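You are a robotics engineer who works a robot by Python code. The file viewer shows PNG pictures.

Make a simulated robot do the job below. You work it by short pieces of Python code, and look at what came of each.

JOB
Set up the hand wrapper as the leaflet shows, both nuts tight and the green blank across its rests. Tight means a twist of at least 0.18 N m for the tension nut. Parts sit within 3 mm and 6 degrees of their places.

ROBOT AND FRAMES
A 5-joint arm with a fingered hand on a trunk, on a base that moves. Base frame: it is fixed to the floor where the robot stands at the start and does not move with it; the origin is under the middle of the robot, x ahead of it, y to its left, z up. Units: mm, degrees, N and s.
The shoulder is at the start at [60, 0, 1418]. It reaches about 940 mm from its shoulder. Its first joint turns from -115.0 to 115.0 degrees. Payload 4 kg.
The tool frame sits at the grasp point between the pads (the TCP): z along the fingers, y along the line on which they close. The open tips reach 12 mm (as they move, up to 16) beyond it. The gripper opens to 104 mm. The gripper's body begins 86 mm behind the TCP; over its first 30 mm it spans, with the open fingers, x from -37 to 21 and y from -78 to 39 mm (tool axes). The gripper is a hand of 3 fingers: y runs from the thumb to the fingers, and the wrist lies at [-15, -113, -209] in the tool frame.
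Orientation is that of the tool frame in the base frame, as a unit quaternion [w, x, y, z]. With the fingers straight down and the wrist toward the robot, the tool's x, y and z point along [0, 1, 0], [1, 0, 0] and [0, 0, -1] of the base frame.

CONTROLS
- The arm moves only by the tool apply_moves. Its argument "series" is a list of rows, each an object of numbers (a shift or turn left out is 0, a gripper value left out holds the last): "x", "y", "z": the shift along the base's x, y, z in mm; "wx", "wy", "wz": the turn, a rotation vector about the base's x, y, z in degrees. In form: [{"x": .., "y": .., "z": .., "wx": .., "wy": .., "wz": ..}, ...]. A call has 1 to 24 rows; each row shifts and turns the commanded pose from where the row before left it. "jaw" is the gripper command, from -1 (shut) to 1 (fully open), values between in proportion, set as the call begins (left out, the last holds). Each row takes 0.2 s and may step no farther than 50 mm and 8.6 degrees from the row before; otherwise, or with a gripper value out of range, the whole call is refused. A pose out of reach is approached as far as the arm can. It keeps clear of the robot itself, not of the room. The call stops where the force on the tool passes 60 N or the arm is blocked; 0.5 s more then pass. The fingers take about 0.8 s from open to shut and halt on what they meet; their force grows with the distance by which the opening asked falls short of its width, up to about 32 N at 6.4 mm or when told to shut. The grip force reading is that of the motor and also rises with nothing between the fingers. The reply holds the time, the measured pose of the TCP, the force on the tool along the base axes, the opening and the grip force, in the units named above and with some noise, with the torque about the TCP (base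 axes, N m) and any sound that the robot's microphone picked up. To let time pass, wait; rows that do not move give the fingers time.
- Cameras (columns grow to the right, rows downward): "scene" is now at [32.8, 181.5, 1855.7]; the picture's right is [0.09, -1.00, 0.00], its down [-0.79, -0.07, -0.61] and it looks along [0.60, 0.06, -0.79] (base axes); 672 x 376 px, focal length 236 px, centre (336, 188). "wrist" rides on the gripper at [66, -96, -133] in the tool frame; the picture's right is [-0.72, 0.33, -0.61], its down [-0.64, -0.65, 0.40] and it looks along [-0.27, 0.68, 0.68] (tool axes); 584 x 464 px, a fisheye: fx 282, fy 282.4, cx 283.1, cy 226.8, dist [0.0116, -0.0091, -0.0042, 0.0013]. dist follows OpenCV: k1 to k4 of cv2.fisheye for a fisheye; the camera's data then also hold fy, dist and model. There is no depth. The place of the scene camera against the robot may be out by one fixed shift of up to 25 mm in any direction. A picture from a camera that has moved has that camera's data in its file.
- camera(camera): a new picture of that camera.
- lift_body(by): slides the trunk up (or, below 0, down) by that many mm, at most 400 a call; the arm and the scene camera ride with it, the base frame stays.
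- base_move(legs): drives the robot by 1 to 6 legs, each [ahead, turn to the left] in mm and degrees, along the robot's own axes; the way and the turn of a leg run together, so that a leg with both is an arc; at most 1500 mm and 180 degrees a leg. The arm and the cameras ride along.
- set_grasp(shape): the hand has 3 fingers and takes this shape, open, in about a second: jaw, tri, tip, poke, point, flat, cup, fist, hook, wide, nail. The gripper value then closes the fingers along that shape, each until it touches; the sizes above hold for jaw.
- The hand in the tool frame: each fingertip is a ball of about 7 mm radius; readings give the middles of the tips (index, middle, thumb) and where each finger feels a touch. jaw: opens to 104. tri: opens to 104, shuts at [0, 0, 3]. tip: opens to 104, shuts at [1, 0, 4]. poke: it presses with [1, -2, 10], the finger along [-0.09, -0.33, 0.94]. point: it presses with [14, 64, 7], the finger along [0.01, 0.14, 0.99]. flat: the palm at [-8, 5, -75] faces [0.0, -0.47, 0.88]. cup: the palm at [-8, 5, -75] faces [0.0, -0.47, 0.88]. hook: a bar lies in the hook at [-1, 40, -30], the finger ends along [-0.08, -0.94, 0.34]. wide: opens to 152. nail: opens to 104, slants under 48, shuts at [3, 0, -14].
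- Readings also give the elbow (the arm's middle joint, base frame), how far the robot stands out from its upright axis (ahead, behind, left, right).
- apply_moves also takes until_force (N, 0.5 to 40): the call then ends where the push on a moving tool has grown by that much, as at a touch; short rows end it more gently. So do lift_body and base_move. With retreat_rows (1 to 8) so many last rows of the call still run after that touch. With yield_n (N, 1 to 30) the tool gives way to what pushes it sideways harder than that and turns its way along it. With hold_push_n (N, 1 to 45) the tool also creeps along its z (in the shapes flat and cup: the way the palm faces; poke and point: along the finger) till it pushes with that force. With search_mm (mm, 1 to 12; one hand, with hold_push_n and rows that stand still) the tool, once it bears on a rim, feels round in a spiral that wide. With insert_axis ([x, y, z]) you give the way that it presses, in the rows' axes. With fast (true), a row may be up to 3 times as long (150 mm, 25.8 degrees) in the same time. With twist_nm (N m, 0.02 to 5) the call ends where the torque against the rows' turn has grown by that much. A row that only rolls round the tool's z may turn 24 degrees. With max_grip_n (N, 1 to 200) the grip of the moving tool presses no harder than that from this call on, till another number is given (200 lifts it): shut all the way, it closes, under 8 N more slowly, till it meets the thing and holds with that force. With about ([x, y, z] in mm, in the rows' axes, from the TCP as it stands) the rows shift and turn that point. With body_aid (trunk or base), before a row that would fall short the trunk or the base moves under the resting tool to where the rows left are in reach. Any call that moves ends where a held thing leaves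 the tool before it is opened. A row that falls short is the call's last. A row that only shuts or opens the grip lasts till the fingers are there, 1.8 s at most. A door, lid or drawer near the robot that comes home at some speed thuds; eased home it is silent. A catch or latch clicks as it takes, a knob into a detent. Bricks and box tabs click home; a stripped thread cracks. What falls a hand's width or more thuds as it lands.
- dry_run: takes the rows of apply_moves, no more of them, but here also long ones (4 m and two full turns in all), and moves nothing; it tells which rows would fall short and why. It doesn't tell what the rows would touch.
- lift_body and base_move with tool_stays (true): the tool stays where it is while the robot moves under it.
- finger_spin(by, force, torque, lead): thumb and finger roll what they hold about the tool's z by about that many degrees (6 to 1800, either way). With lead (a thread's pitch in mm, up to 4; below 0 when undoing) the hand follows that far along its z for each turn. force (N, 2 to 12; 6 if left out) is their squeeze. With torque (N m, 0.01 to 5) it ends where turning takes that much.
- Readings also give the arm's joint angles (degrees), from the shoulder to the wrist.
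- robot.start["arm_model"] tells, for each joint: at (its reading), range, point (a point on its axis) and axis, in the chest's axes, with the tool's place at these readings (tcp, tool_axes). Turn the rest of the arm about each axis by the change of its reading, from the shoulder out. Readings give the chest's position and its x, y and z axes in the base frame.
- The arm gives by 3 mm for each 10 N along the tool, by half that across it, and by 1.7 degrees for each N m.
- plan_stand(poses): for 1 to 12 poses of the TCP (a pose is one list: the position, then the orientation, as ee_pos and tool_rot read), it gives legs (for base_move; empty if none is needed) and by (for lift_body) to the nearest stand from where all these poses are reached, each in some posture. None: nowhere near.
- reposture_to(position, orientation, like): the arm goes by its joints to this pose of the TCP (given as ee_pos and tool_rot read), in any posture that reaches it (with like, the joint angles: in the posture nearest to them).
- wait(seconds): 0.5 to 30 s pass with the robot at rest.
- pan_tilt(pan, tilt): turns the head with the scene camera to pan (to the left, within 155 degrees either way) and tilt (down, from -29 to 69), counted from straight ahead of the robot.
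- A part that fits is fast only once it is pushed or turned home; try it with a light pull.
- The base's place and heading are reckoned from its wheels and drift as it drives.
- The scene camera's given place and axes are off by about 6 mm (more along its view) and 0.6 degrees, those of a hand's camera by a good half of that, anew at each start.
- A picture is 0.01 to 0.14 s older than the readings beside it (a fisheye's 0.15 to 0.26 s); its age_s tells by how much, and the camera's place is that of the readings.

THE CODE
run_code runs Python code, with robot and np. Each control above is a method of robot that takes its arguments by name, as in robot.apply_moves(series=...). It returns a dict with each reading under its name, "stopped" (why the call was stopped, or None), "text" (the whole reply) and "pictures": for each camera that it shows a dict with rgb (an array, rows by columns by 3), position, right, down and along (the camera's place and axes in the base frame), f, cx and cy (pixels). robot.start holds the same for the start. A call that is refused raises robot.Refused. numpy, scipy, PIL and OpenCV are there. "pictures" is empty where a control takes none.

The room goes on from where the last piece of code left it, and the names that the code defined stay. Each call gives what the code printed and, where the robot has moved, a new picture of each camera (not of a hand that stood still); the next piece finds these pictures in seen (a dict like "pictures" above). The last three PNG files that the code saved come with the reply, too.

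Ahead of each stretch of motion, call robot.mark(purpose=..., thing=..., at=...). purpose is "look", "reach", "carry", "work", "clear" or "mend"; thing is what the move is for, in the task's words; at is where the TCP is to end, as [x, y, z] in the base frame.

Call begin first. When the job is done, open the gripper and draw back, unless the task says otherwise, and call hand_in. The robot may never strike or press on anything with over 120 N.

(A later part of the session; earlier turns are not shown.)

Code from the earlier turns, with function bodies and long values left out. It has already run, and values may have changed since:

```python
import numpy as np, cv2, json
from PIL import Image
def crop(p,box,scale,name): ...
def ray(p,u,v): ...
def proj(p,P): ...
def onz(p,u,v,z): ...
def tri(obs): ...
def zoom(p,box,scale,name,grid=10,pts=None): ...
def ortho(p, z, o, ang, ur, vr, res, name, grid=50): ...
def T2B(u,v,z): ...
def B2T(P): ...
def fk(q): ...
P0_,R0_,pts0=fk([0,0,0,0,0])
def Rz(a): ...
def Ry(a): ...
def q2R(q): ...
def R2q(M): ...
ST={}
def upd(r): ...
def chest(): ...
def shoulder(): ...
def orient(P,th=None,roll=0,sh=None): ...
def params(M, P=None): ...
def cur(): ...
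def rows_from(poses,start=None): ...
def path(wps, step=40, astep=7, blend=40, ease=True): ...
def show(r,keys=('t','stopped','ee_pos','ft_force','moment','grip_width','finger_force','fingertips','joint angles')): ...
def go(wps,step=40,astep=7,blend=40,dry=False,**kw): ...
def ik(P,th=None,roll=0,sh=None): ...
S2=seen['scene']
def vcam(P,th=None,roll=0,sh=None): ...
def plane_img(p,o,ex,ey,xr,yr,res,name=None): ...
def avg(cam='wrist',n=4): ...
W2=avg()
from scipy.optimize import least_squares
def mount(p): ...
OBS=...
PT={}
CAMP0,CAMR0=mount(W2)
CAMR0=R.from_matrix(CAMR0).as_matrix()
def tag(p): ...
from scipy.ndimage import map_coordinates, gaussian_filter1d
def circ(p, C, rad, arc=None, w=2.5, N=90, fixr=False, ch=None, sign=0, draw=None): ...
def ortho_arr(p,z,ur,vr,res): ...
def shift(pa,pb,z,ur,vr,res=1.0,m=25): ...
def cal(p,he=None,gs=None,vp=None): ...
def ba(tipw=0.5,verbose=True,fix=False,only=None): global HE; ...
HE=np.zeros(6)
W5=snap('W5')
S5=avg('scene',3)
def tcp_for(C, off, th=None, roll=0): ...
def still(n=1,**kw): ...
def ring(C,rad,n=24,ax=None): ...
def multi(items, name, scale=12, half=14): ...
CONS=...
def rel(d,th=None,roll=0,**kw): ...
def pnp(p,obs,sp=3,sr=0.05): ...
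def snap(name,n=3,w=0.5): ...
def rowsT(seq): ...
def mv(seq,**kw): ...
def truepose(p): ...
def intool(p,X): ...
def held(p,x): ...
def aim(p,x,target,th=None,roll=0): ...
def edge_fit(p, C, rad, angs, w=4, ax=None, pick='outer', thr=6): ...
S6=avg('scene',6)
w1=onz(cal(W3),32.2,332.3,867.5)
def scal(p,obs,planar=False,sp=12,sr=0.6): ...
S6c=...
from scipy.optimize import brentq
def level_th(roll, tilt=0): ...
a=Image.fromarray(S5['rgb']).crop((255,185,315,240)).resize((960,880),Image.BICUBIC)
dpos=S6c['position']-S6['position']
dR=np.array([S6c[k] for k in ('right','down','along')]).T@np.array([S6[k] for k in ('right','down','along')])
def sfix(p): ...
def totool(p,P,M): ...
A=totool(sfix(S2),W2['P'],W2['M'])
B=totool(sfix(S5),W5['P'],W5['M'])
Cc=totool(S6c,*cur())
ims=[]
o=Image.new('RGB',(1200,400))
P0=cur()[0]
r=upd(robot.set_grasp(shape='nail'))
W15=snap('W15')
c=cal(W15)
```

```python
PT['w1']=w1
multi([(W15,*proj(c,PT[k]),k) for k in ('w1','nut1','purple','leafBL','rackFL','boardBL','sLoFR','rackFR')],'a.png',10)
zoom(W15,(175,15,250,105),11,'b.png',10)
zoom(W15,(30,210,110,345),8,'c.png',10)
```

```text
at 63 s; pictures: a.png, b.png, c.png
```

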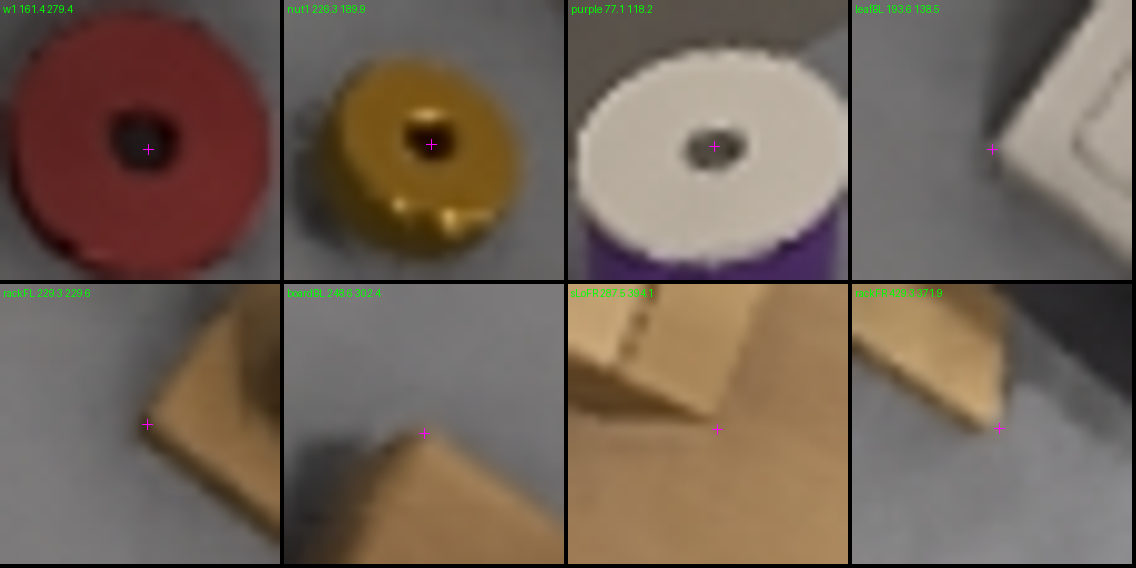

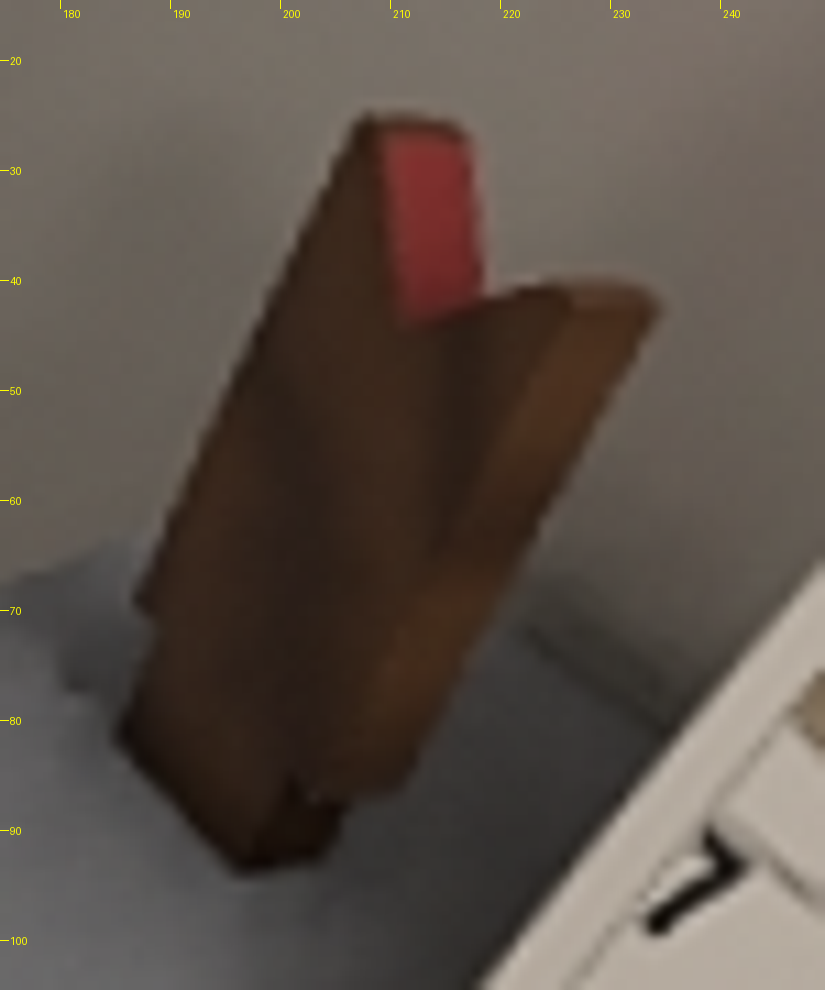

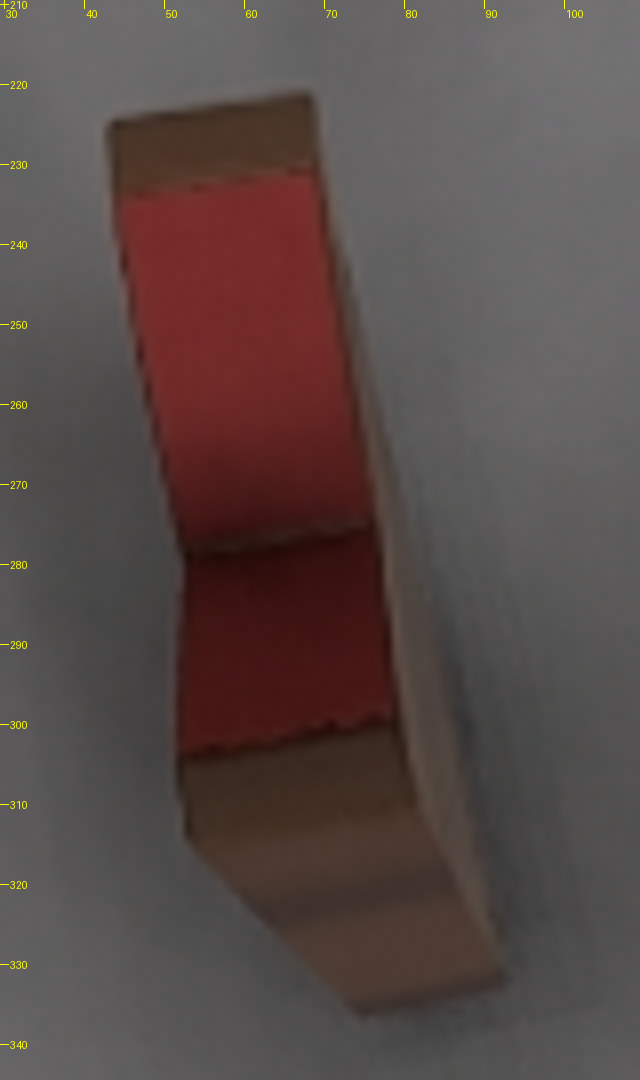

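```python
OBS['w1']={'W3':(32.2,332.3),'W15':(160.9,278.6)}
for k,uv in {'nut1':(226.1,189.5),'purple':(77.1,118.5),'leafBL':(193.8,138.4),'rackFL':(229.2,229.4),'boardBL':(248.7,301.6),'sLoFR':(287.4,393.1),'rackFR':(429.3,371.5)}.items(): OBS[k]['W15']=uv
CONS.append(lambda D:(D['w1'][2]-D['red2'][2])/0.3)
ba(only=['sp1t','sp2t','w1','red2','nut1','purple','sLoFR','boardBL','leafBL','rackFL','rackFR'])
w1=PT['w1'].copy(); c=cal(W15)
print(circ(c,w1,13))
for z in (974,978,982): print(z,[B2T(onz(c,*uv,z))[:2].round(1).tolist() for uv in [(42.8,224.5),(68.6,221),(81.3,310),(52.8,314.5)]])
RW=15; TW=level_th(RW)
P=tcp_for(w1+[0,0,32],[0,0,0],TW,RW)
r=go([(P+[10,0,30],TW,RW),(P,TW,RW)],step=30,jaw=-0.25)
W16=snap('W16'); c=cal(W16); print(ST['fingertips'],ST['grip_width'])
zoom(c,(190,220,330,360),7,'a.png',10,pts=[w1]+[held(W16,t) for t in W16['tips']])
```

```text
HE [-6.32  1.32 -3.29  0.27  0.16  0.2 ] sd [0.82 1.02 1.5  0.09 0.08 0.09] rms 0.57 {1: array([-0.  , -0.18, -0.06]), 2: array([ 3.59,  4.66, -0.55])}
sLoFR [296.  541.9 900.5] sdz 1.7 {'W2': [-0.3, -0.2], 'W3': [0.0, -0.2], 'W0': [0.6, 0.1], 'W13': [0.1, 0.2], 'W14': [0.0, -0.1], 'W15': [-0.1, 0.1]}
boardBL [226.5 615.3 878.2] sdz 2.0 {'W2': [-0.0, -0.1], 'W3': [0.1, 0.0], 'W15': [-0.1, 0.1]}
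red2 [561.2 869.3 866.9] sdz 2.0 {'W2': [0.2, 0.1], 'W3': [0.1, -0.1], 'W8': [-0.0, 0.1], 'W0': [0.1, 0.1], 'W11': [-0.0, 0.0], 'W12': [-0.2, -0.0], 'W14': [0.1, -0.0]}
nut1 [133.1 727.2 874.6] sdz 1.8 {'W2': [-0.1, -0.2], 'W3': [-0.1, 0.1], 'W4': [-0.1, -0.1], 'W5': [-0.0, 0.1], 'W7': [0.0, -0.0], 'W6': [0.0, 0.0], 'W15': [0.2, 0.0]}
rackFL [166.4 687.  865.4] sdz 2.2 {'W2': [-0.1, 0.2], 'W3': [0.1, 0.1], 'W15': [0.0, -0.2]}
rackFR [583.5 683.8 867.9] sdz 1.7 {'W2': [0.1, 0.3], 'W3': [-0.2, 0.1], 'W8': [-0.3, -0.2], 'W0': [0.1, 0.2], 'W10': [0.3, -0.3], 'W11': [-0.2, -0.2], 'W12': [0.2, 0.1], 'W15': [-0.1, -0.0]}
leafBL [ 47.2 774.7 866. ] sdz 2.0 {'W3': [0.0, 0.1], 'W4': [0.1, -0.0], 'W15': [-0.1, -0.0]}
purple [-52.9 643.4 905.8] sdz 1.8 {'W4': [-0.1, 0.1], 'W5': [0.1, -0.0], 'W7': [-0.0, 0.0], 'W6': [-0.0, -0.0], 'W15': [0.0, -0.1]}
sp1t [421.9 474.5 958.8] sdz 1.7 {'W8': [0.0, 0.0], 'W2': [-0.1, 0.0], 'W0': [0.2, -0.0], 'W9': [-0.3, -0.1], 'W10': [-0.1, 0.2]}
sp2t [505.8 474.  958.7] sdz 1.7 {'W0': [-0.1, -0.3], 'W2': [0.1, 0.2]}
w1 [138.3 583.6 866.9] sdz 2.0 {'W3': [-0.2, -0.1], 'W15': [0.2, 0.1]}
tips [[1.0, -0.7], [-0.0, 0.2]]
(array([558.81514328, 215.58595025, 866.88933581]), np.float64(14.461409350120888), (54, 0.2))
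974 [[63.9, 518.5], [75.1, 532.4], [118.4, 496.9], [106.8, 483.5]]
978 [[66.0, 517.6], [77.0, 531.1], [119.3, 496.5], [108.0, 483.4]]
982 [[68.2, 516.7], [78.9, 529.9], [120.1, 496.1], [109.1, 483.3]]
{'t': 64.3, 'stopped': None, 'ee_pos': [560.9, 217.5, 899.0], 'ft_force': [0.3, 0.4, 0.8], 'moment': [0.0, 0.03, 0.0], 'grip_width': 41.3, 'finger_force': 7.1, 'fingertips': [[1.3, 26.3, -15.1], [-9.6, -3.4, -48.4], [0.2, -27.0, -15.2]], 'joint angles': [-29.3, 76.7, 0.0, 113.1, 0.0, -47.3, 14.9]}
   ["joints allow a turn about the tool's z of: [0.0, 0.0]"]
[[1.0, 26.4, -14.4], [-9.1, -3.2, -47.1], [1.0, -28.4, -14.8]] 37.8
at 65 s; pictures: scene, wrist, a.png
```

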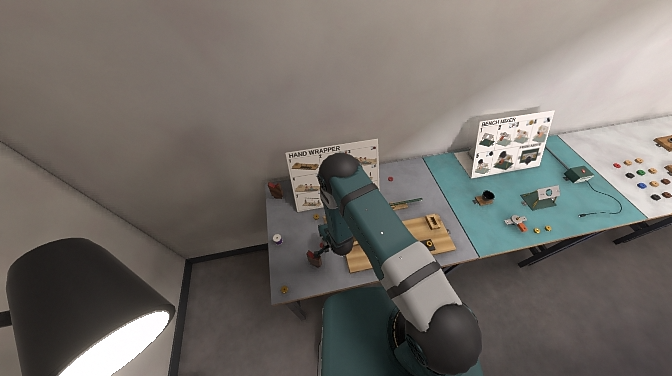

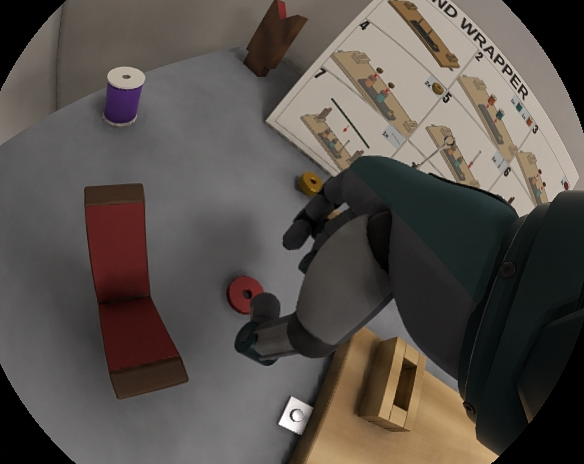

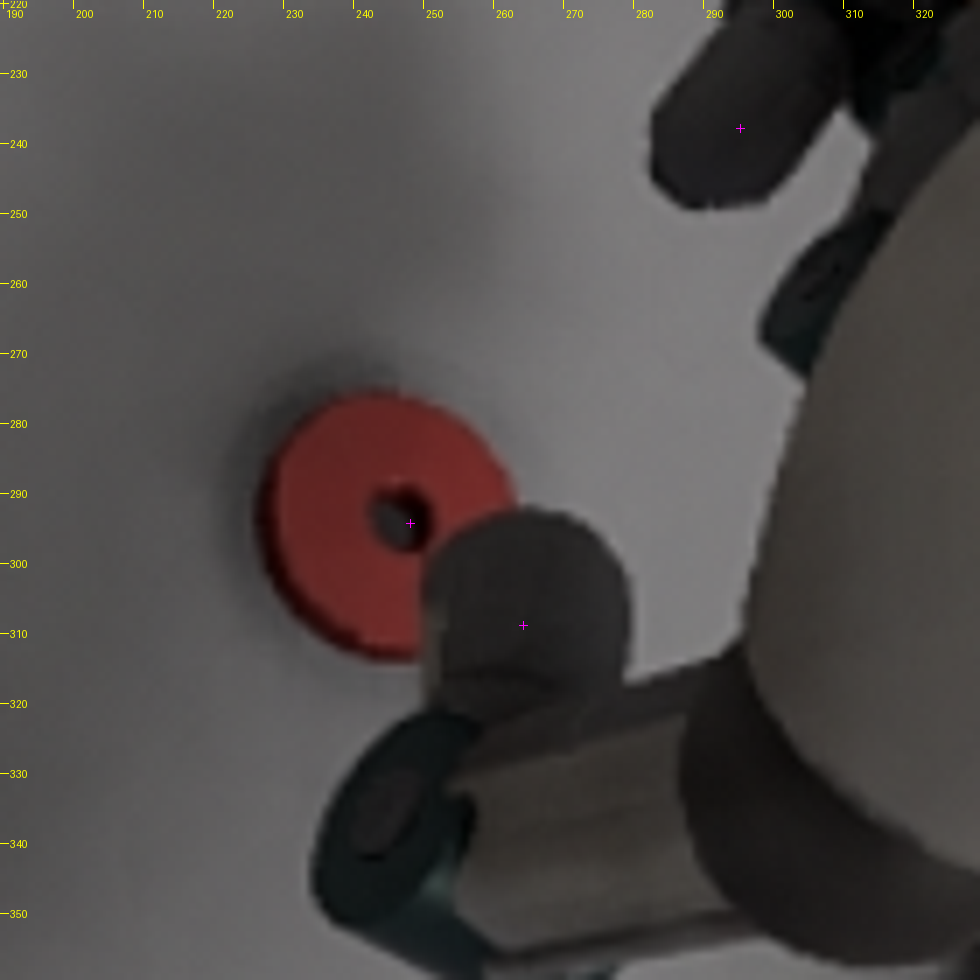

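```python
S7=sfix(avg('scene',6)); E=totool(S7,*truepose(W16)); print((E['position']/np.linalg.norm(E['position'])).round(2))
ims=[]
box0=CAMP0+HE[:3]-10*CAMR0[:,2]
for q in (A,B,Cc,E):
    u,v=proj(q,CAMP0+HE[:3]); box=(int(u)-10,int(v)-18,int(u)+22,int(v)+10)
    zoom(q,box,18,'t.png',5,pts=[box0]); ims.append(Image.open('t.png').copy())
o=Image.new('RGB',(1152,1008)); [o.paste(im,(576*(i%2),504*(i//2))) for i,im in enumerate(ims)]; o.save('a.png')
multi([(W16,85,186.5,'nLF'),(W16,143,183,'nLB'),(W16,188.5,380,'nRB'),(W16,117,398,'nRF')]+[(W16,*proj(c,PT[k]),k) for k in ('purple','leafBL','sLoFL','sLoFR','sLiFR','sLiBL','boardBL','w1')],'b.png',10)
```

```text
[ 0.2  -0.39 -0.9 ]
at 65 s; pictures: t.png, a.png, b.png
```

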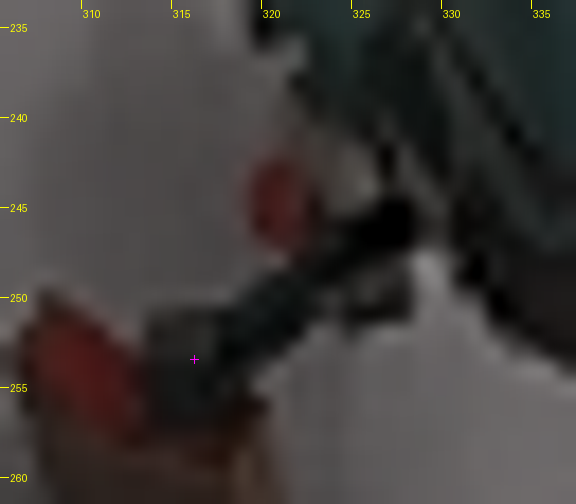

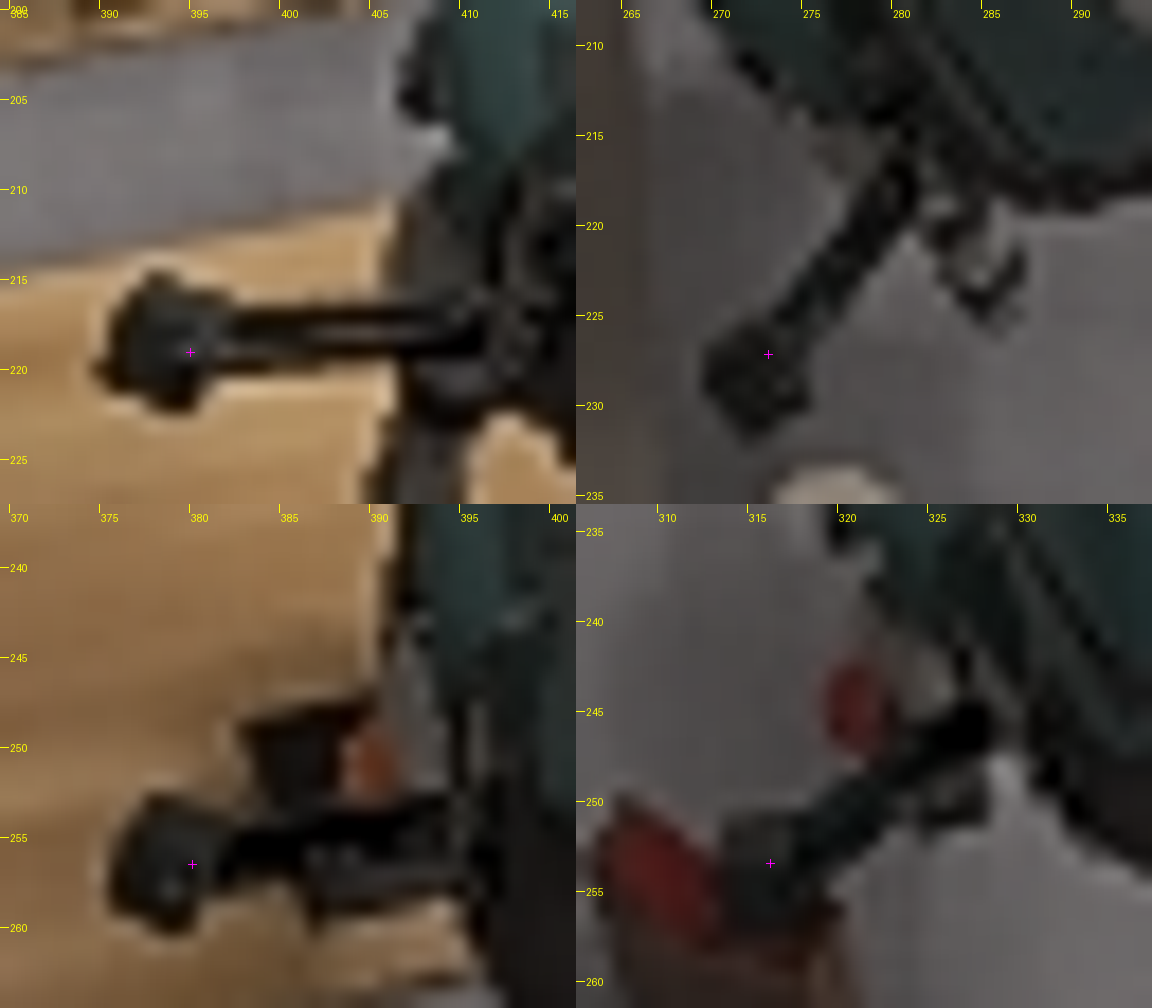

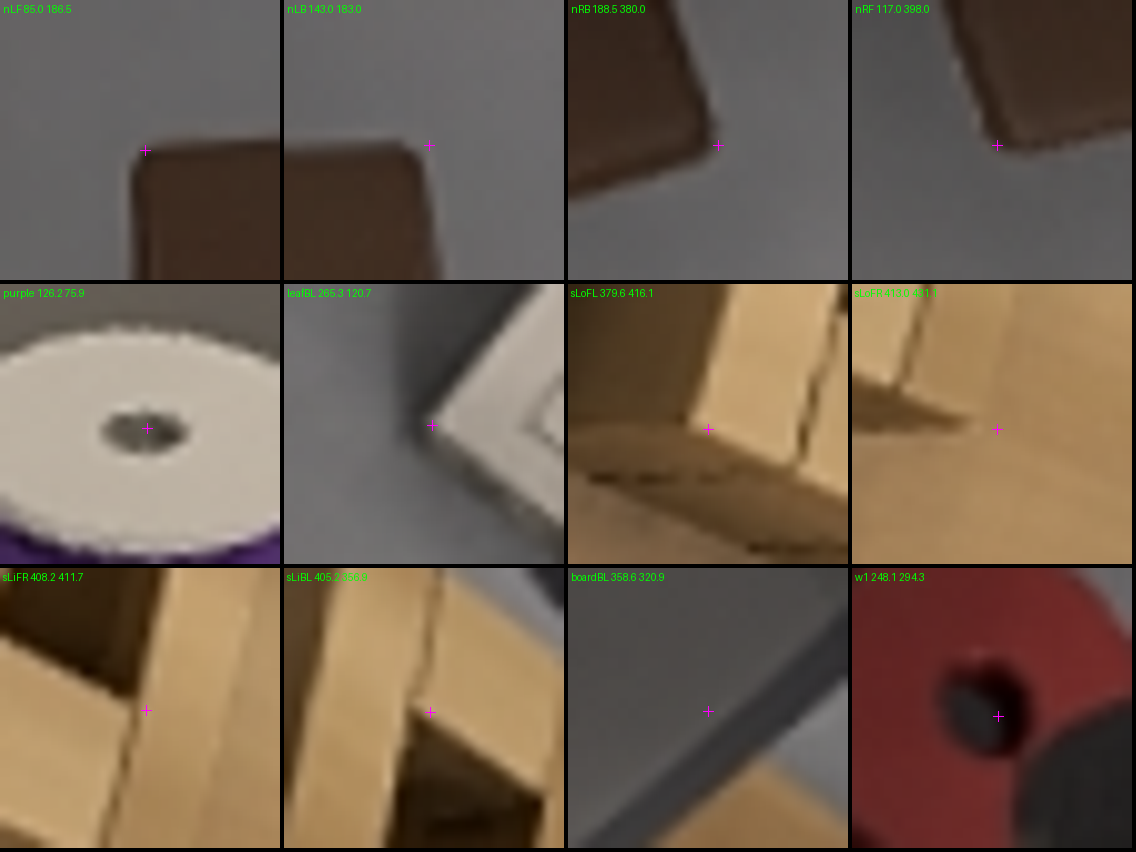

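```python
bx=[(393.4,218.6),(272.4,228.4),(378.6,256.5),(316.3,254)]; rt=[(411,217.7),(281,217),(394,253.7),(327.3,245.5)]
Q=[A,B,Cc,E]; BOX=CAMP0+HE[:3]-12*CAMR0[:,2]
ROOT,e=tri([(q,*(proj(q,BOX)+np.subtract(b,a))) for q,a,b in zip(Q,bx,rt)]); print('box',BOX.round(0),'root',ROOT.round(0),e)
for k,uv in {'nLF':(83.7,185.5),'nLB':(142.3,182.5),'nRB':(188.8,380.7),'nRF':(116.8,399.2),'purple':(126,76.3),'leafBL':(265.2,120.5),'sLoFL':(377.6,415.6),'sLoFR':(410.8,430.4),'sLiFR':(406.8,410.7),'sLiBL':(403.5,355.7),'w1':(246.8,293.7)}.items(): OBS.setdefault(k,{})['W16']=uv
for k,uv in {'nLF':(42.6,224.4),'nLB':(68.7,220.8),'nRB':(81.3,310),'nRF':(52.8,314.5)}.items(): OBS[k]['W15']=uv
CONS.append(lambda D:np.array([D[k][2]-D['nLF'][2] for k in ('nLB','nRB','nRF')])/0.3)
ba(only=['w1','nLF','nLB','nRB','nRF','sLoFR','sp1t','red2'])
w1=PT['w1'].copy()
horn=np.array([PT[a]+(PT[b]-PT[a])*t+(PT['nLF']-PT['nRF'])/56*s_ for a,b in (('nRF','nRB'),('nLF','nLB')) for t in np.linspace(0,1,9) for s_ in ((0,3,6) if a=='nRF' else (0,-3,-6))])
def segd(X,a,b):
    t=np.clip((X-a)@(b-a)/((b-a)@(b-a)),0,1); return np.linalg.norm(X-(a+t[:,None]*(b-a)),axis=1).min()
for roll in (0,15,25,35):
  for tilt in (0,3):
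    th=level_th(roll,tilt); P=tcp_for([w1[0],w1[1],869.5],[1,-1,-14.5],th,roll); M,_=orient(P,th,roll)
    print(roll,tilt,'lens',B2T(P+M@(CAMP0+HE[:3])).round(0),'box d',np.linalg.norm(horn-(P+M@BOX),axis=1).min().round(0),'stalk d',segd(horn,P+M@BOX,P+M@ROOT).round(0))
```

```text
box [  63. -103. -144.] root [  10.  -72. -125.] [[-0.5, -0.1], [-0.0, 0.2], [0.0, -0.0], [0.4, -0.3]]
HE [-6.06  0.86 -3.73  0.27  0.13  0.21] sd [0.79 0.92 1.45 0.08 0.07 0.08] rms 0.57 {1: array([-0.01, -0.17, -0.06]), 2: array([ 2.92,  4.36, -0.53])}
sLoFR [295.5 541.7 900.3] sdz 1.7 {'W2': [-0.3, -0.1], 'W3': [-0.0, -0.2], 'W0': [0.6, 0.2], 'W13': [0.0, 0.2], 'W14': [-0.0, -0.0], 'W15': [-0.3, -0.1], 'W16': [0.5, -0.0]}
red2 [561.2 869.5 866.8] sdz 1.9 {'W2': [0.2, 0.1], 'W3': [0.1, -0.1], 'W8': [-0.0, 0.1], 'W0': [0.1, 0.1], 'W11': [-0.0, -0.0], 'W12': [-0.2, -0.1], 'W14': [0.1, 0.0]}
sp1t [421.6 474.3 958.9] sdz 1.6 {'W8': [0.0, 0.0], 'W2': [-0.1, 0.0], 'W0': [0.2, -0.0], 'W9': [-0.3, -0.1], 'W10': [-0.1, 0.2]}
w1 [137.8 583.4 866.8] sdz 1.9 {'W3': [-0.2, -0.1], 'W15': [0.1, 0.1], 'W16': [0.1, 0.0]}
nLF [ 64.9 517.5 977.1] sdz 1.7 {'W16': [-0.0, 0.0], 'W15': [0.0, -0.1]}
nLB [ 76.  531.1 977. ] sdz 1.7 {'W16': [0.1, -0.1], 'W15': [-0.2, 0.1]}
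nRB [118.5 496.4 977. ] sdz 1.7 {'W16': [0.0, 0.1], 'W15': [-0.1, -0.3]}
nRF [107.6 483.  977.3] sdz 1.7 {'W16': [-0.1, -0.1], 'W15': [0.2, 0.4]}
tips [[1.0, -0.7], [-0.1, 0.1]]
0 0 lens [110. 476. 991.] box d 27.0 stalk d 18.0
0 3 lens [108. 482. 996.] box d 28.0 stalk d 19.0
15 0 lens [107. 487. 999.] box d 30.0 stalk d 20.0
15 3 lens [ 105.  493. 1004.] box d 35.0 stalk d 23.0
25 0 lens [ 108.  491. 1003.] box d 34.0 stalk d 21.0
25 3 lens [ 106.  498. 1007.] box d 39.0 stalk d 25.0
35 0 lens [ 112.  493. 1005.] box d 36.0 stalk d 23.0
35 3 lens [ 110.  501. 1009.] box d 41.0 stalk d 26.0
at 65 s; pictures: none, as the robot has not moved
```

```python
print(circ(cal(W16),w1,14.2,arc=(60,240)))
d=aim(W16,[1.3,-0.8,-14.5],[w1[0],w1[1],874],TW,RW); print(B2T(d))
r=rel(d,TW,RW,step=12,until_force=4)
r=still(4,hold_push_n=3)
```

```text
(array([559.35250778, 215.64165614, 866.77782731]), np.float64(13.83466394507165), (76, 0.17))
[ -1.55444614  -0.86854478 -39.87639443]
{'t': 66.8, 'stopped': None, 'ee_pos': [559.0, 215.4, 860.8], 'ft_force': [0.4, 0.7, -0.9], 'moment': [-0.02, 0.01, -0.01], 'grip_width': 38.9, 'finger_force': 0.1, 'fingertips': [[0.9, 27.1, -13.7], [-9.1, -3.2, -47.1], [1.0, -27.6, -13.6]], 'joint angles': [-29.4, 83.4, 0.0, 107.2, 0.0, -48.6, 14.9]}
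   ["joints allow a turn about the tool's z of: [0.0, 0.0]"]
{'t': 68.0, 'stopped': None, 'ee_pos': [558.7, 216.1, 857.4], 'ft_force': [0.0, -0.1, 0.0], 'moment': [-0.01, -0.01, 0.01], 'grip_width': 38.9, 'finger_force': 0.1, 'fingertips': [[0.9, 27.1, -13.7], [-9.1, -3.2, -47.1], [1.0, -27.6, -13.6]], 'joint angles': [-29.5, 84.1, 0.0, 106.5, 0.0, -48.6, 14.9]}
   ['mean force: [0.0, 0.09, -0.08]', "joints allow a turn about the tool's z of: [0.0, 0.0]"]
at 68 s; pictures: scene, wrist
```

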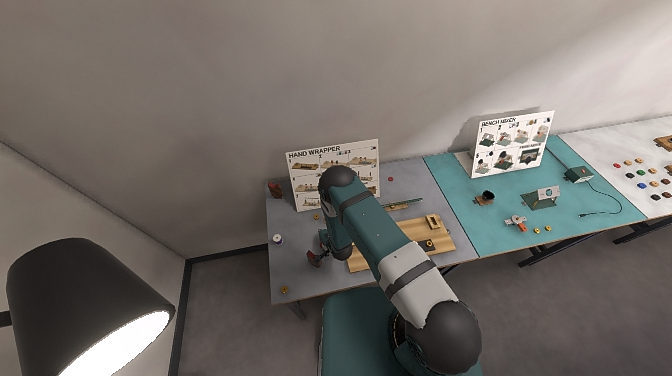

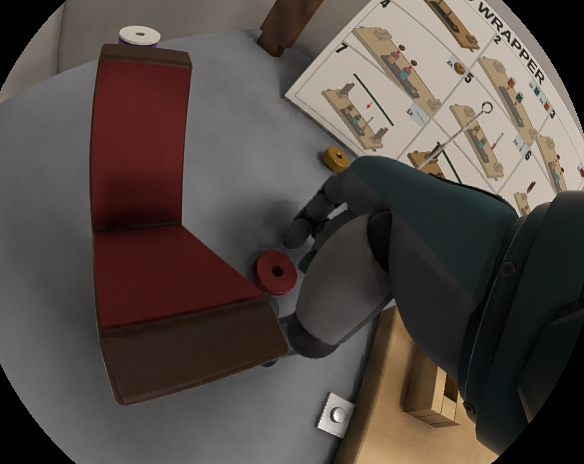

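```python
r=still(6,hold_push_n=3)
W17=snap('W17'); c=cal(W17); print(ST['ft_force'],ST['moment'])
print(B2T(held(W17,W17['tips'][0])).round(1),B2T(held(W17,W17['tips'][2])).round(1),B2T(w1).round(1))
zoom(c,(230,210,330,330),8,'a.png',10,pts=[w1,PT['nRB']]+[held(W17,t) for t in W17['tips']])
```

```text
{'t': 69.4, 'stopped': None, 'ee_pos': [558.5, 216.4, 851.8], 'ft_force': [0.4, -0.2, 1.7], 'moment': [0.03, -0.02, 0.01], 'grip_width': 40.4, 'finger_force': 0.1, 'fingertips': [[0.9, 27.1, -13.7], [-9.1, -3.2, -47.1], [0.7, -27.5, -16.3]], 'joint angles': [-29.5, 84.7, 0.0, 105.9, 0.0, -48.6, 15.0]}
   ['mean force: [0.13, -0.2, 0.58]', 'touch: [[-2.5, 22.2, -8.6], -, [-2.5, -29.9, -7.6]]', "joints allow a turn about the tool's z of: [0.0, 0.0]"]
[1.0, 0.2, 2.3] [-0.03, 0.05, 0.02]
[136.7 610.1 867. ] [140.7 555.9 867.8] [137.8 583.4 866.8]
at 70 s; pictures: scene, wrist, a.png
```

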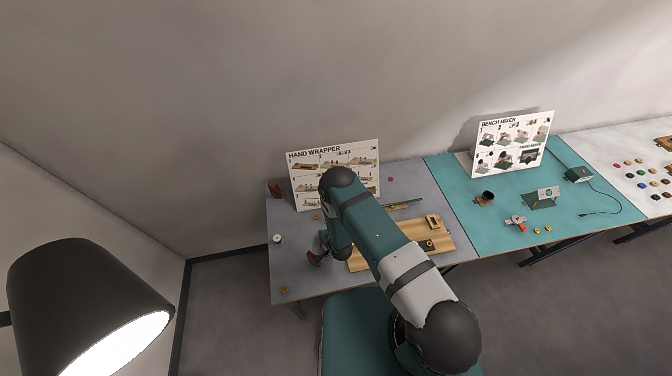

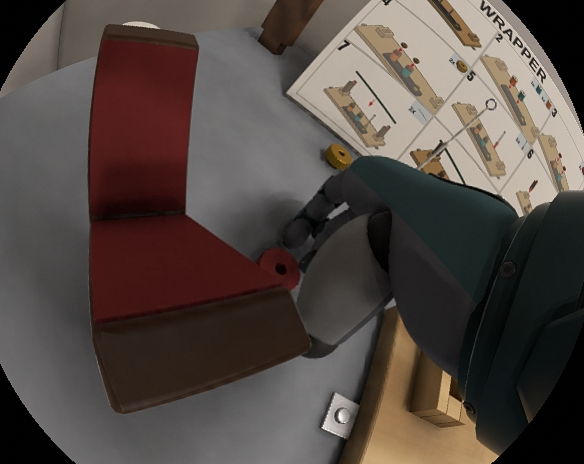

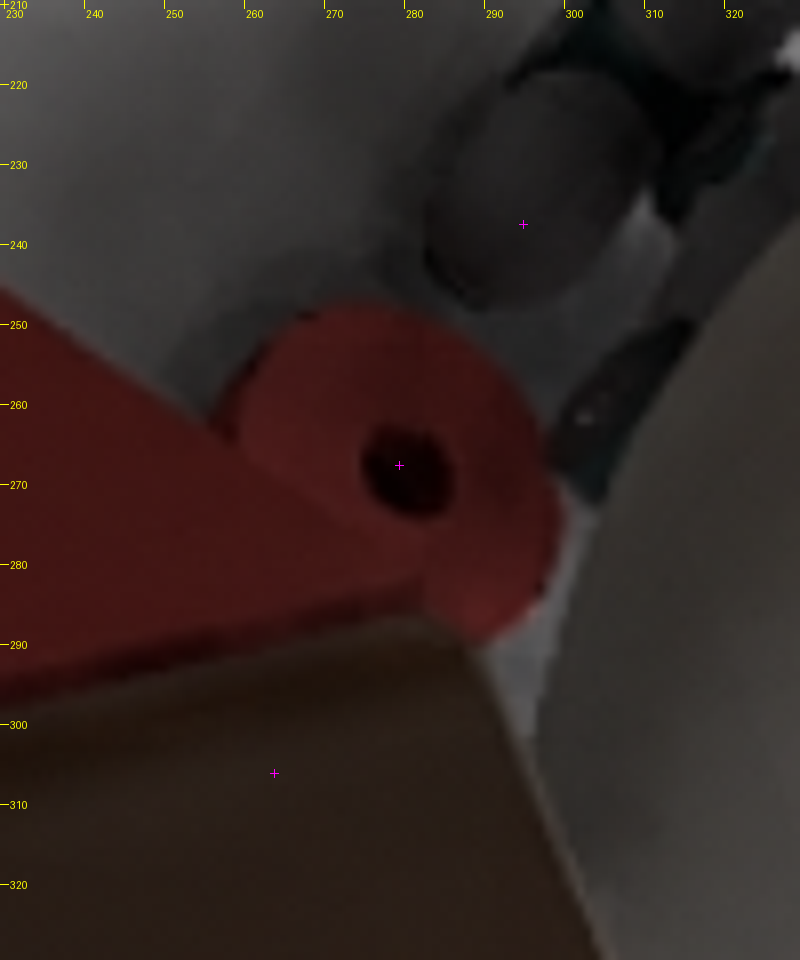

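```python
r=still(3,jaw=-1,max_grip_n=5,hold_push_n=3)
print(r['text'])
```

```text
{'t': 71.0, 'stopped': None, 'ee_pos': [558.1, 216.2, 851.8], 'ft_force': [-0.5, -1.3, 2.2], 'moment': [0.02, 0.01, 0.05], 'grip_width': 24.2, 'finger_force': 4.7, 'fingertips': [[2.7, 17.1, -14.0], [-8.6, -3.8, -47.4], [2.1, -22.1, -15.8]], 'joint angles': [-29.5, 84.6, 0.0, 105.9, 0.0, -48.5, 15.0]}
   ['mean force: [-0.77, -0.45, 2.92]', 'touch: [[2.0, 12.9, -11.3], -, [-1.1, -17.5, -10.0]]', "joints allow a turn about the tool's z of: [0.0, 0.0]"]
t: 71.0
ee_pos: [558.1, 216.2, 851.8]
tool_rot: [-0.071, 0.427, 0.901, 0.034]
ft_force: [-0.5, -1.3, 2.2]
mean force: [-0.77, -0.45, 2.92]
moment: [0.02, 0.01, 0.05]
grip_width: 24.2
finger_force: 4.7
shape: nail
fingertips: [[2.7, 17.1, -14.0], [-8.6, -3.8, -47.4], [2.1, -22.1, -15.8]]
touch: [[2.0, 12.9, -11.3], -, [-1.1, -17.5, -10.0]]
joint angles: [-29.5, 84.6, 0.0, 105.9, 0.0, -48.5, 15.0]
elbow: [517.9, 130.9, 1412.4]
joints allow a turn about the tool's z of: [0.0, 0.0]
trunk travel left (down, up): [-931.0, 59.0]
robot x, y, heading: [247.5, -162.7, 21.6]
stands out: [485.0, 286.0, 326.0, 326.0]
chest position: [249.0, -158.6, 1417.9]
chest axes: [[0.9299, 0.3678, 0.0002], [-0.3678, 0.9299, -0.0001], [-0.0002, 0.0, 1.0]]
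head pan, tilt: [0.1, 54.9]
at 71 s; pictures: scene, wrist
```

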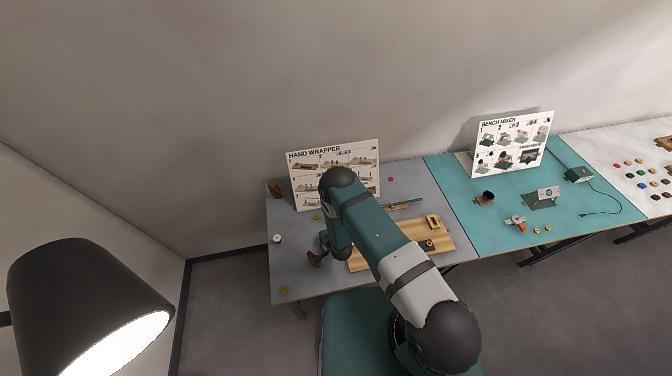

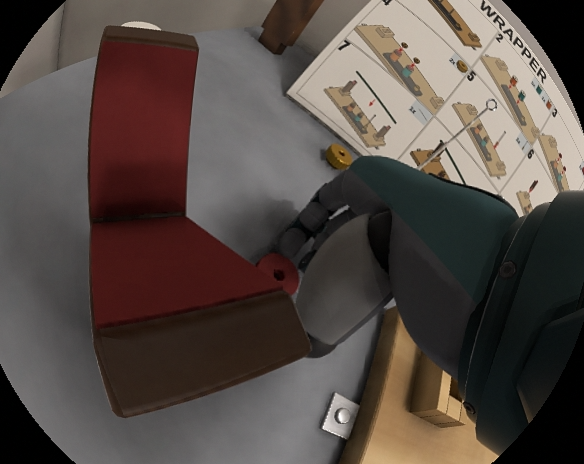

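```python
sp1=PT['sp1t'].copy(); sp2=PT['sp2t'].copy()
hw=intool(W17,w1)+[0.5,-2,0]; print(hw)
P=tcp_for(sp1+[0,0,28],hw,TW,RW); print(ik(P,TW,RW))
robot.mark(purpose='carry',thing='red washer',at=tcp_for(sp1+[0,0,-20],hw,TW,RW).tolist())
P0,M0=cur()
lift=[(P0+[0,0,8*i],M0) for i in (1,2,3)]
ST['ee_pos']=list(lift[-1][0]); rest_=path([(P0+[0,0,110],TW,RW),(P+T2B(-60,20,20),TW,RW),(P,TW,RW)],blend=50)
r=upd(robot.apply_moves(series=rows_from(lift+rest_,(P0,M0)))); show(r)
W18=snap('W18'); c=cal(W18)
zoom(c,(190,220,330,360),7,'a.png',10,pts=[sp1,held(W18,hw)]+ring(held(W18,hw),14))
multi([(W18,*proj(c,PT[k]),k) for k in ('plBL','plFL','sLoFR','sLoFL','sLiFR','sLiBL','red2','sp1t')],'b.png',10)
```

```text
[  2.52561919  -1.57517905 -13.28426364]
[  5.6  67.4 138.  -63.4  15. ]
{'t': 74.5, 'stopped': None, 'ee_pos': [631.1, -77.9, 976.1], 'ft_force': [0.8, 0.0, -0.3], 'moment': [0.0, -0.03, 0.01], 'grip_width': 21.5, 'finger_force': 2.7, 'fingertips': [[2.9, 18.4, -12.9], [-8.7, -3.1, -55.0], [2.3, -20.9, -15.4]], 'joint angles': [15.7, 66.8, 0.0, 138.3, 0.0, -63.2, 15.4]}
   ['touch: [[0.5, 13.0, -10.1], -, [0.1, -15.1, -11.4]]', "joints allow a turn about the tool's z of: [0.0, 0.0]"]
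at 75 s; pictures: scene, wrist, a.png, b.png
```

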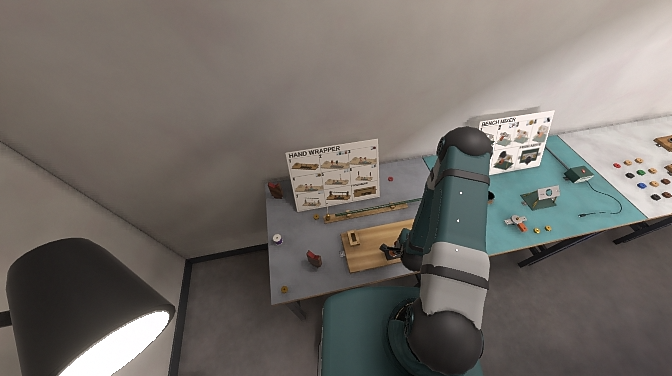

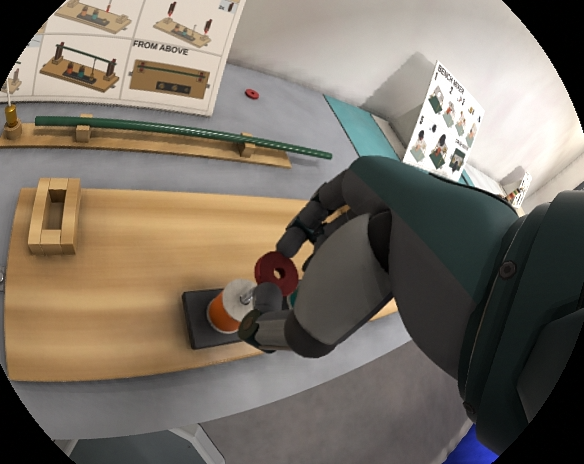

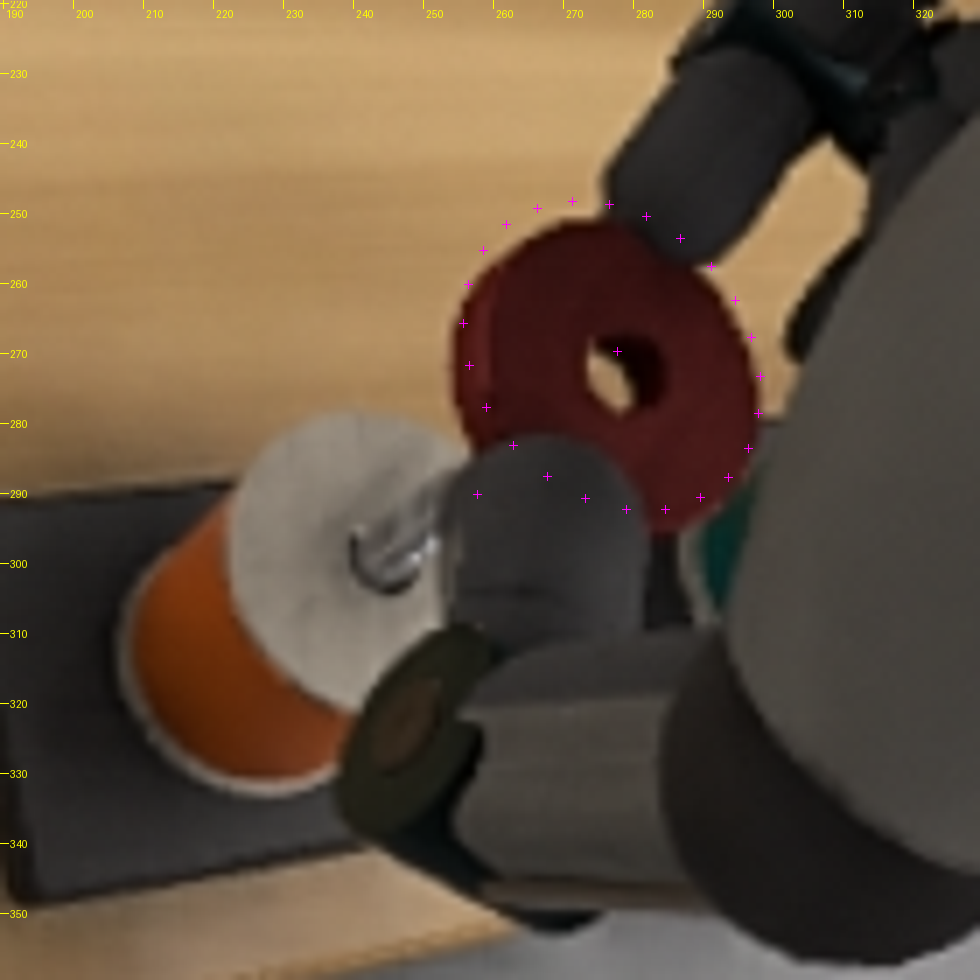

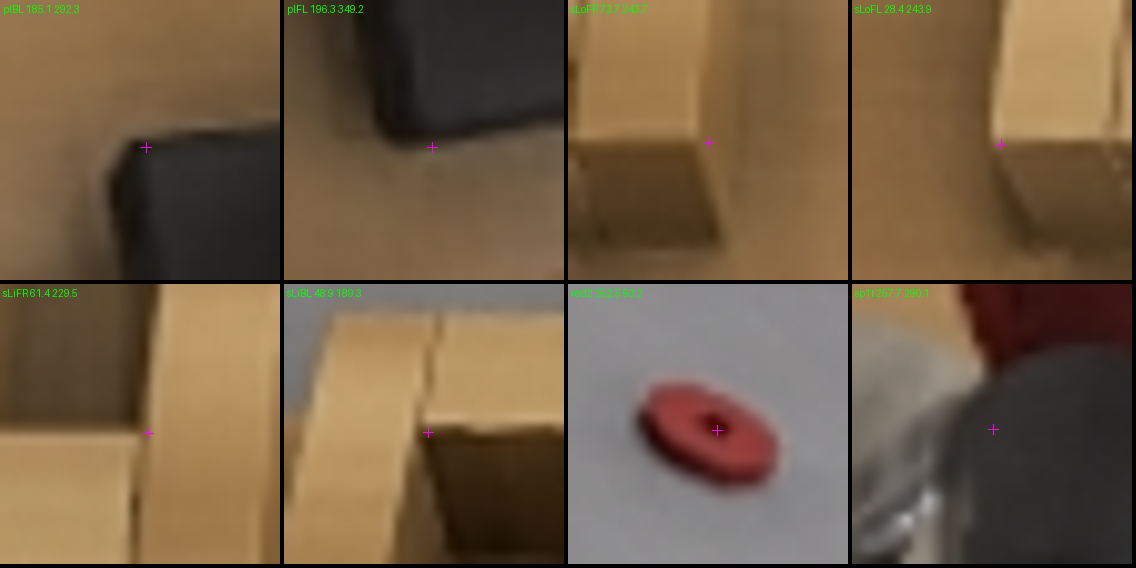

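```python
def toolcam(p):
    P,M=truepose(p); return totool(cal(p),P,M)
def edges_along(p,pts,nrm,w=2.5,ch=None):
    im=np.asarray(p['rgb'],float); out=[]
    for q,n in zip(pts,nrm):
        t=np.linspace(-w,w,41); uv=q+t[:,None]*n
        pr=np.stack([map_coordinates(im[...,c],[uv[:,1],uv[:,0]],order=3,mode='nearest') for c in range(3)],-1)
        g=np.linalg.norm(np.gradient(gaussian_filter1d(pr,2,axis=0),axis=0),axis=1); j=g[2:-2].argmax()+2
        out.append(uv[j])
    return np.array(out)
def ring3(C,n,rad,N=180):
    n=n/np.linalg.norm(n); e1=np.cross(n,[0,1,0]); e1/=np.linalg.norm(e1); e2=np.cross(n,e1); a=np.linspace(0,2*np.pi,N,endpoint=False)[:,None]
    return C+rad*(np.cos(a)*e1+np.sin(a)*e2)
def curve_d(cv,pts):
    o=[]
    for q in np.atleast_2d(pts):
        j=np.linalg.norm(cv-q,axis=1).argmin(); t=cv[(j+1)%len(cv)]-cv[j-1]; t/=np.linalg.norm(t); o.append((q-cv[j])@[t[1],-t[0]])
    return np.array(o)
def fit_disc(p,C0,n0,rings,centre=None,sz=1.0,sn=8,name=None,box=(235,235,320,315)):
    # in tool frame; rings: (radius, depth below top, pixel points); n0 points down
    q=toolcam(p); n0=np.asarray(n0)/np.linalg.norm(n0)
    def mk(x): n=n0+[np.radians(x[3]),np.radians(x[4]),0]; return x[:3],n/np.linalg.norm(n)
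    def f(x):
        C,n=mk(x); o=[curve_d(proj(q,ring3(C+n*dz,n,rad)),np.array(pts,float))/0.4 for rad,dz,pts in rings]
        if centre is not None: o.append((proj(q,C)-centre)/0.3)
        return np.r_[np.concatenate(o),(x[2]-C0[2])/sz,x[3:]/sn]
    so=least_squares(f,np.r_[C0,0,0],loss='soft_l1'); C,n=mk(so.x)
    sd=np.sqrt(np.diag(np.linalg.inv(so.jac.T@so.jac)))
    print('disc',C.round(2),'tilt',so.x[3:].round(1),'sd',sd.round(1),'rms',np.sqrt(np.mean(so.fun**2)).round(2),'world axis',B2T(truepose(p)[1]@n).round(3))
    if name: zoom(q,box,11,name,10,pts=[x for rad,dz,_ in rings for x in ring3(C+n*dz,n,rad,20)]+[C])
    return C,n
obs18={'plBL':(183.9,291.6),'plFL':(194.7,348.3),'sLoFR':(72.4,252.9),'sLoFL':(27.5,243.6),'sLiFR':(60.4,229.2),'sLiBL':(48.3,188.7),'red2':(251.9,93.0)}
W18['vp'],e=pnp(W18,obs18,0.55,0.07); print(B2T(W18['vp'][:3]).round(2),e.round(1))
for k,uv in obs18.items(): OBS[k]['W18']=uv
n0=truepose(W17)[1].T@[0,0,-1]
top=[(259.3,265),(259.5,273),(262,256),(268,252),(274,250.7),(291,259.5),(295.5,267),(297.7,277),(296,286),(291,293),(284,295.3)]
hw,nw=fit_disc(W18,hw,n0,[(13.9,0,top),(13.9,5,[(254.2,270),(255,279),(255.5,263)])],centre=(279,272.8),name='a.png')
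print(B2T(held(W18,hw)).round(2),B2T(held(W18,hw+5*nw)).round(2),B2T(sp1).round(2))
print('spool top',circ(cal(W18),np.r_[sp1[:2],934],17,arc=(90,230))[:2], proj(cal(W18),np.r_[sp1[:2],934]))
```

```text
[ 0.81 -0.45  0.37] [-0.   0.3  0.3  0.5  0.3 -9.6  0.1 -0.1 -0.  -0.1 -0.2  0.3 -0.1 -0. ]
disc [  0.7   -2.21 -12.75] tilt [7.2 0.2] sd [0.4 0.6 0.8 1.4 1.6] rms 0.63 world axis [-0.095  0.089 -0.991]
[422.23 473.88 990.07] [421.76 474.33 985.11] [421.57 474.26 958.94]
spool top (array([630.59930367, -80.77464529, 934.        ]), np.float64(17.120546255145467)) [242.34162626 300.44227407]
at 75 s; pictures: a.png
```

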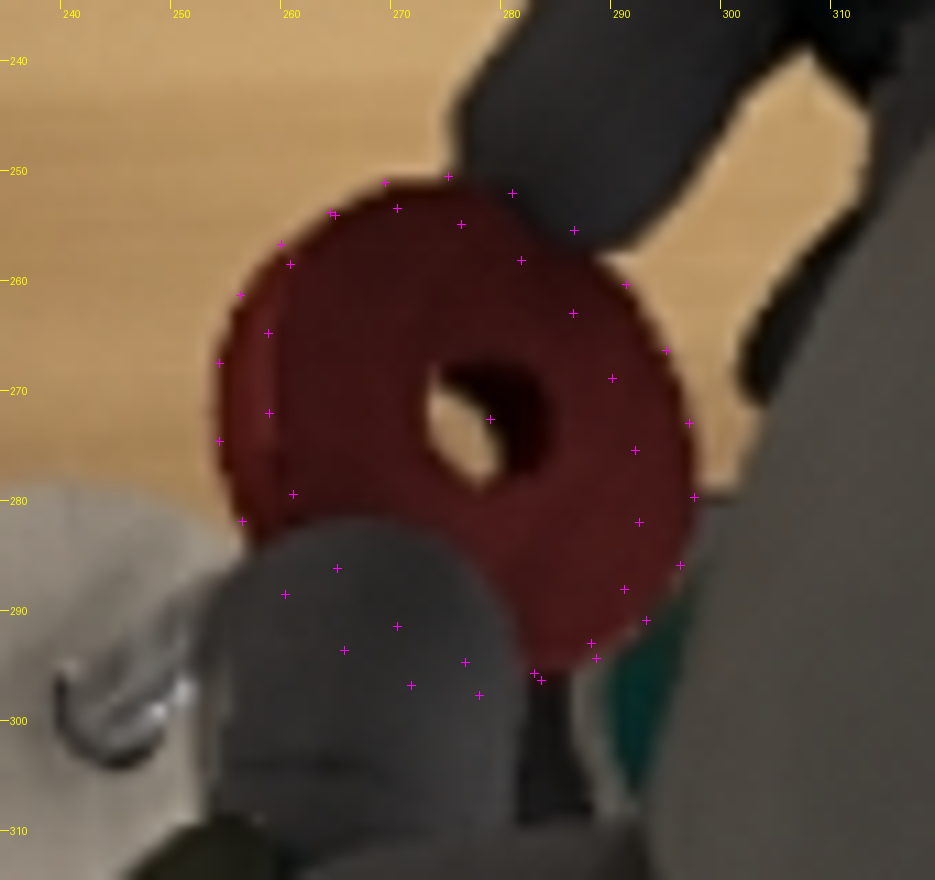

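```python
OBS['sLoFR']['W18']=(72.4,242.9)
RW=3; TW=level_th(RW); hwb=hw+5*nw
d=aim(W18,hwb,sp1+[0,0,3],TW,RW)
r=rel(d,TW,RW,step=12,astep=5)
W19=snap('W19'); c=cal(W19)
zoom(c,(210,230,320,340),9,'a.png',10,pts=[sp1,held(W19,hw),np.r_[sp1[:2],935]]+ring(np.r_[sp1[:2],935],17))
multi([(W19,*proj(c,PT[k]),k) for k in ('plBL','plFL','sLoFR','sLoFL','sLiFR','sLiBL','red2')],'b.png',10)
```

```text
{'t': 76.3, 'stopped': None, 'ee_pos': [630.6, -81.1, 949.2], 'ft_force': [-0.6, 0.3, 0.3], 'moment': [0.04, 0.03, 0.04], 'grip_width': 21.5, 'finger_force': 2.6, 'fingertips': [[3.4, 17.1, -13.2], [-9.2, -2.7, -54.5], [2.3, -20.9, -15.4]], 'joint angles': [14.8, 70.4, 0.0, 134.5, 0.0, -62.0, 3.0]}
   ['touch: [[1.1, 13.1, -9.6], -, [-0.2, -14.9, -9.7]]', "joints allow a turn about the tool's z of: [0.0, 0.0]"]
at 77 s; pictures: scene, wrist, a.png, b.png
```

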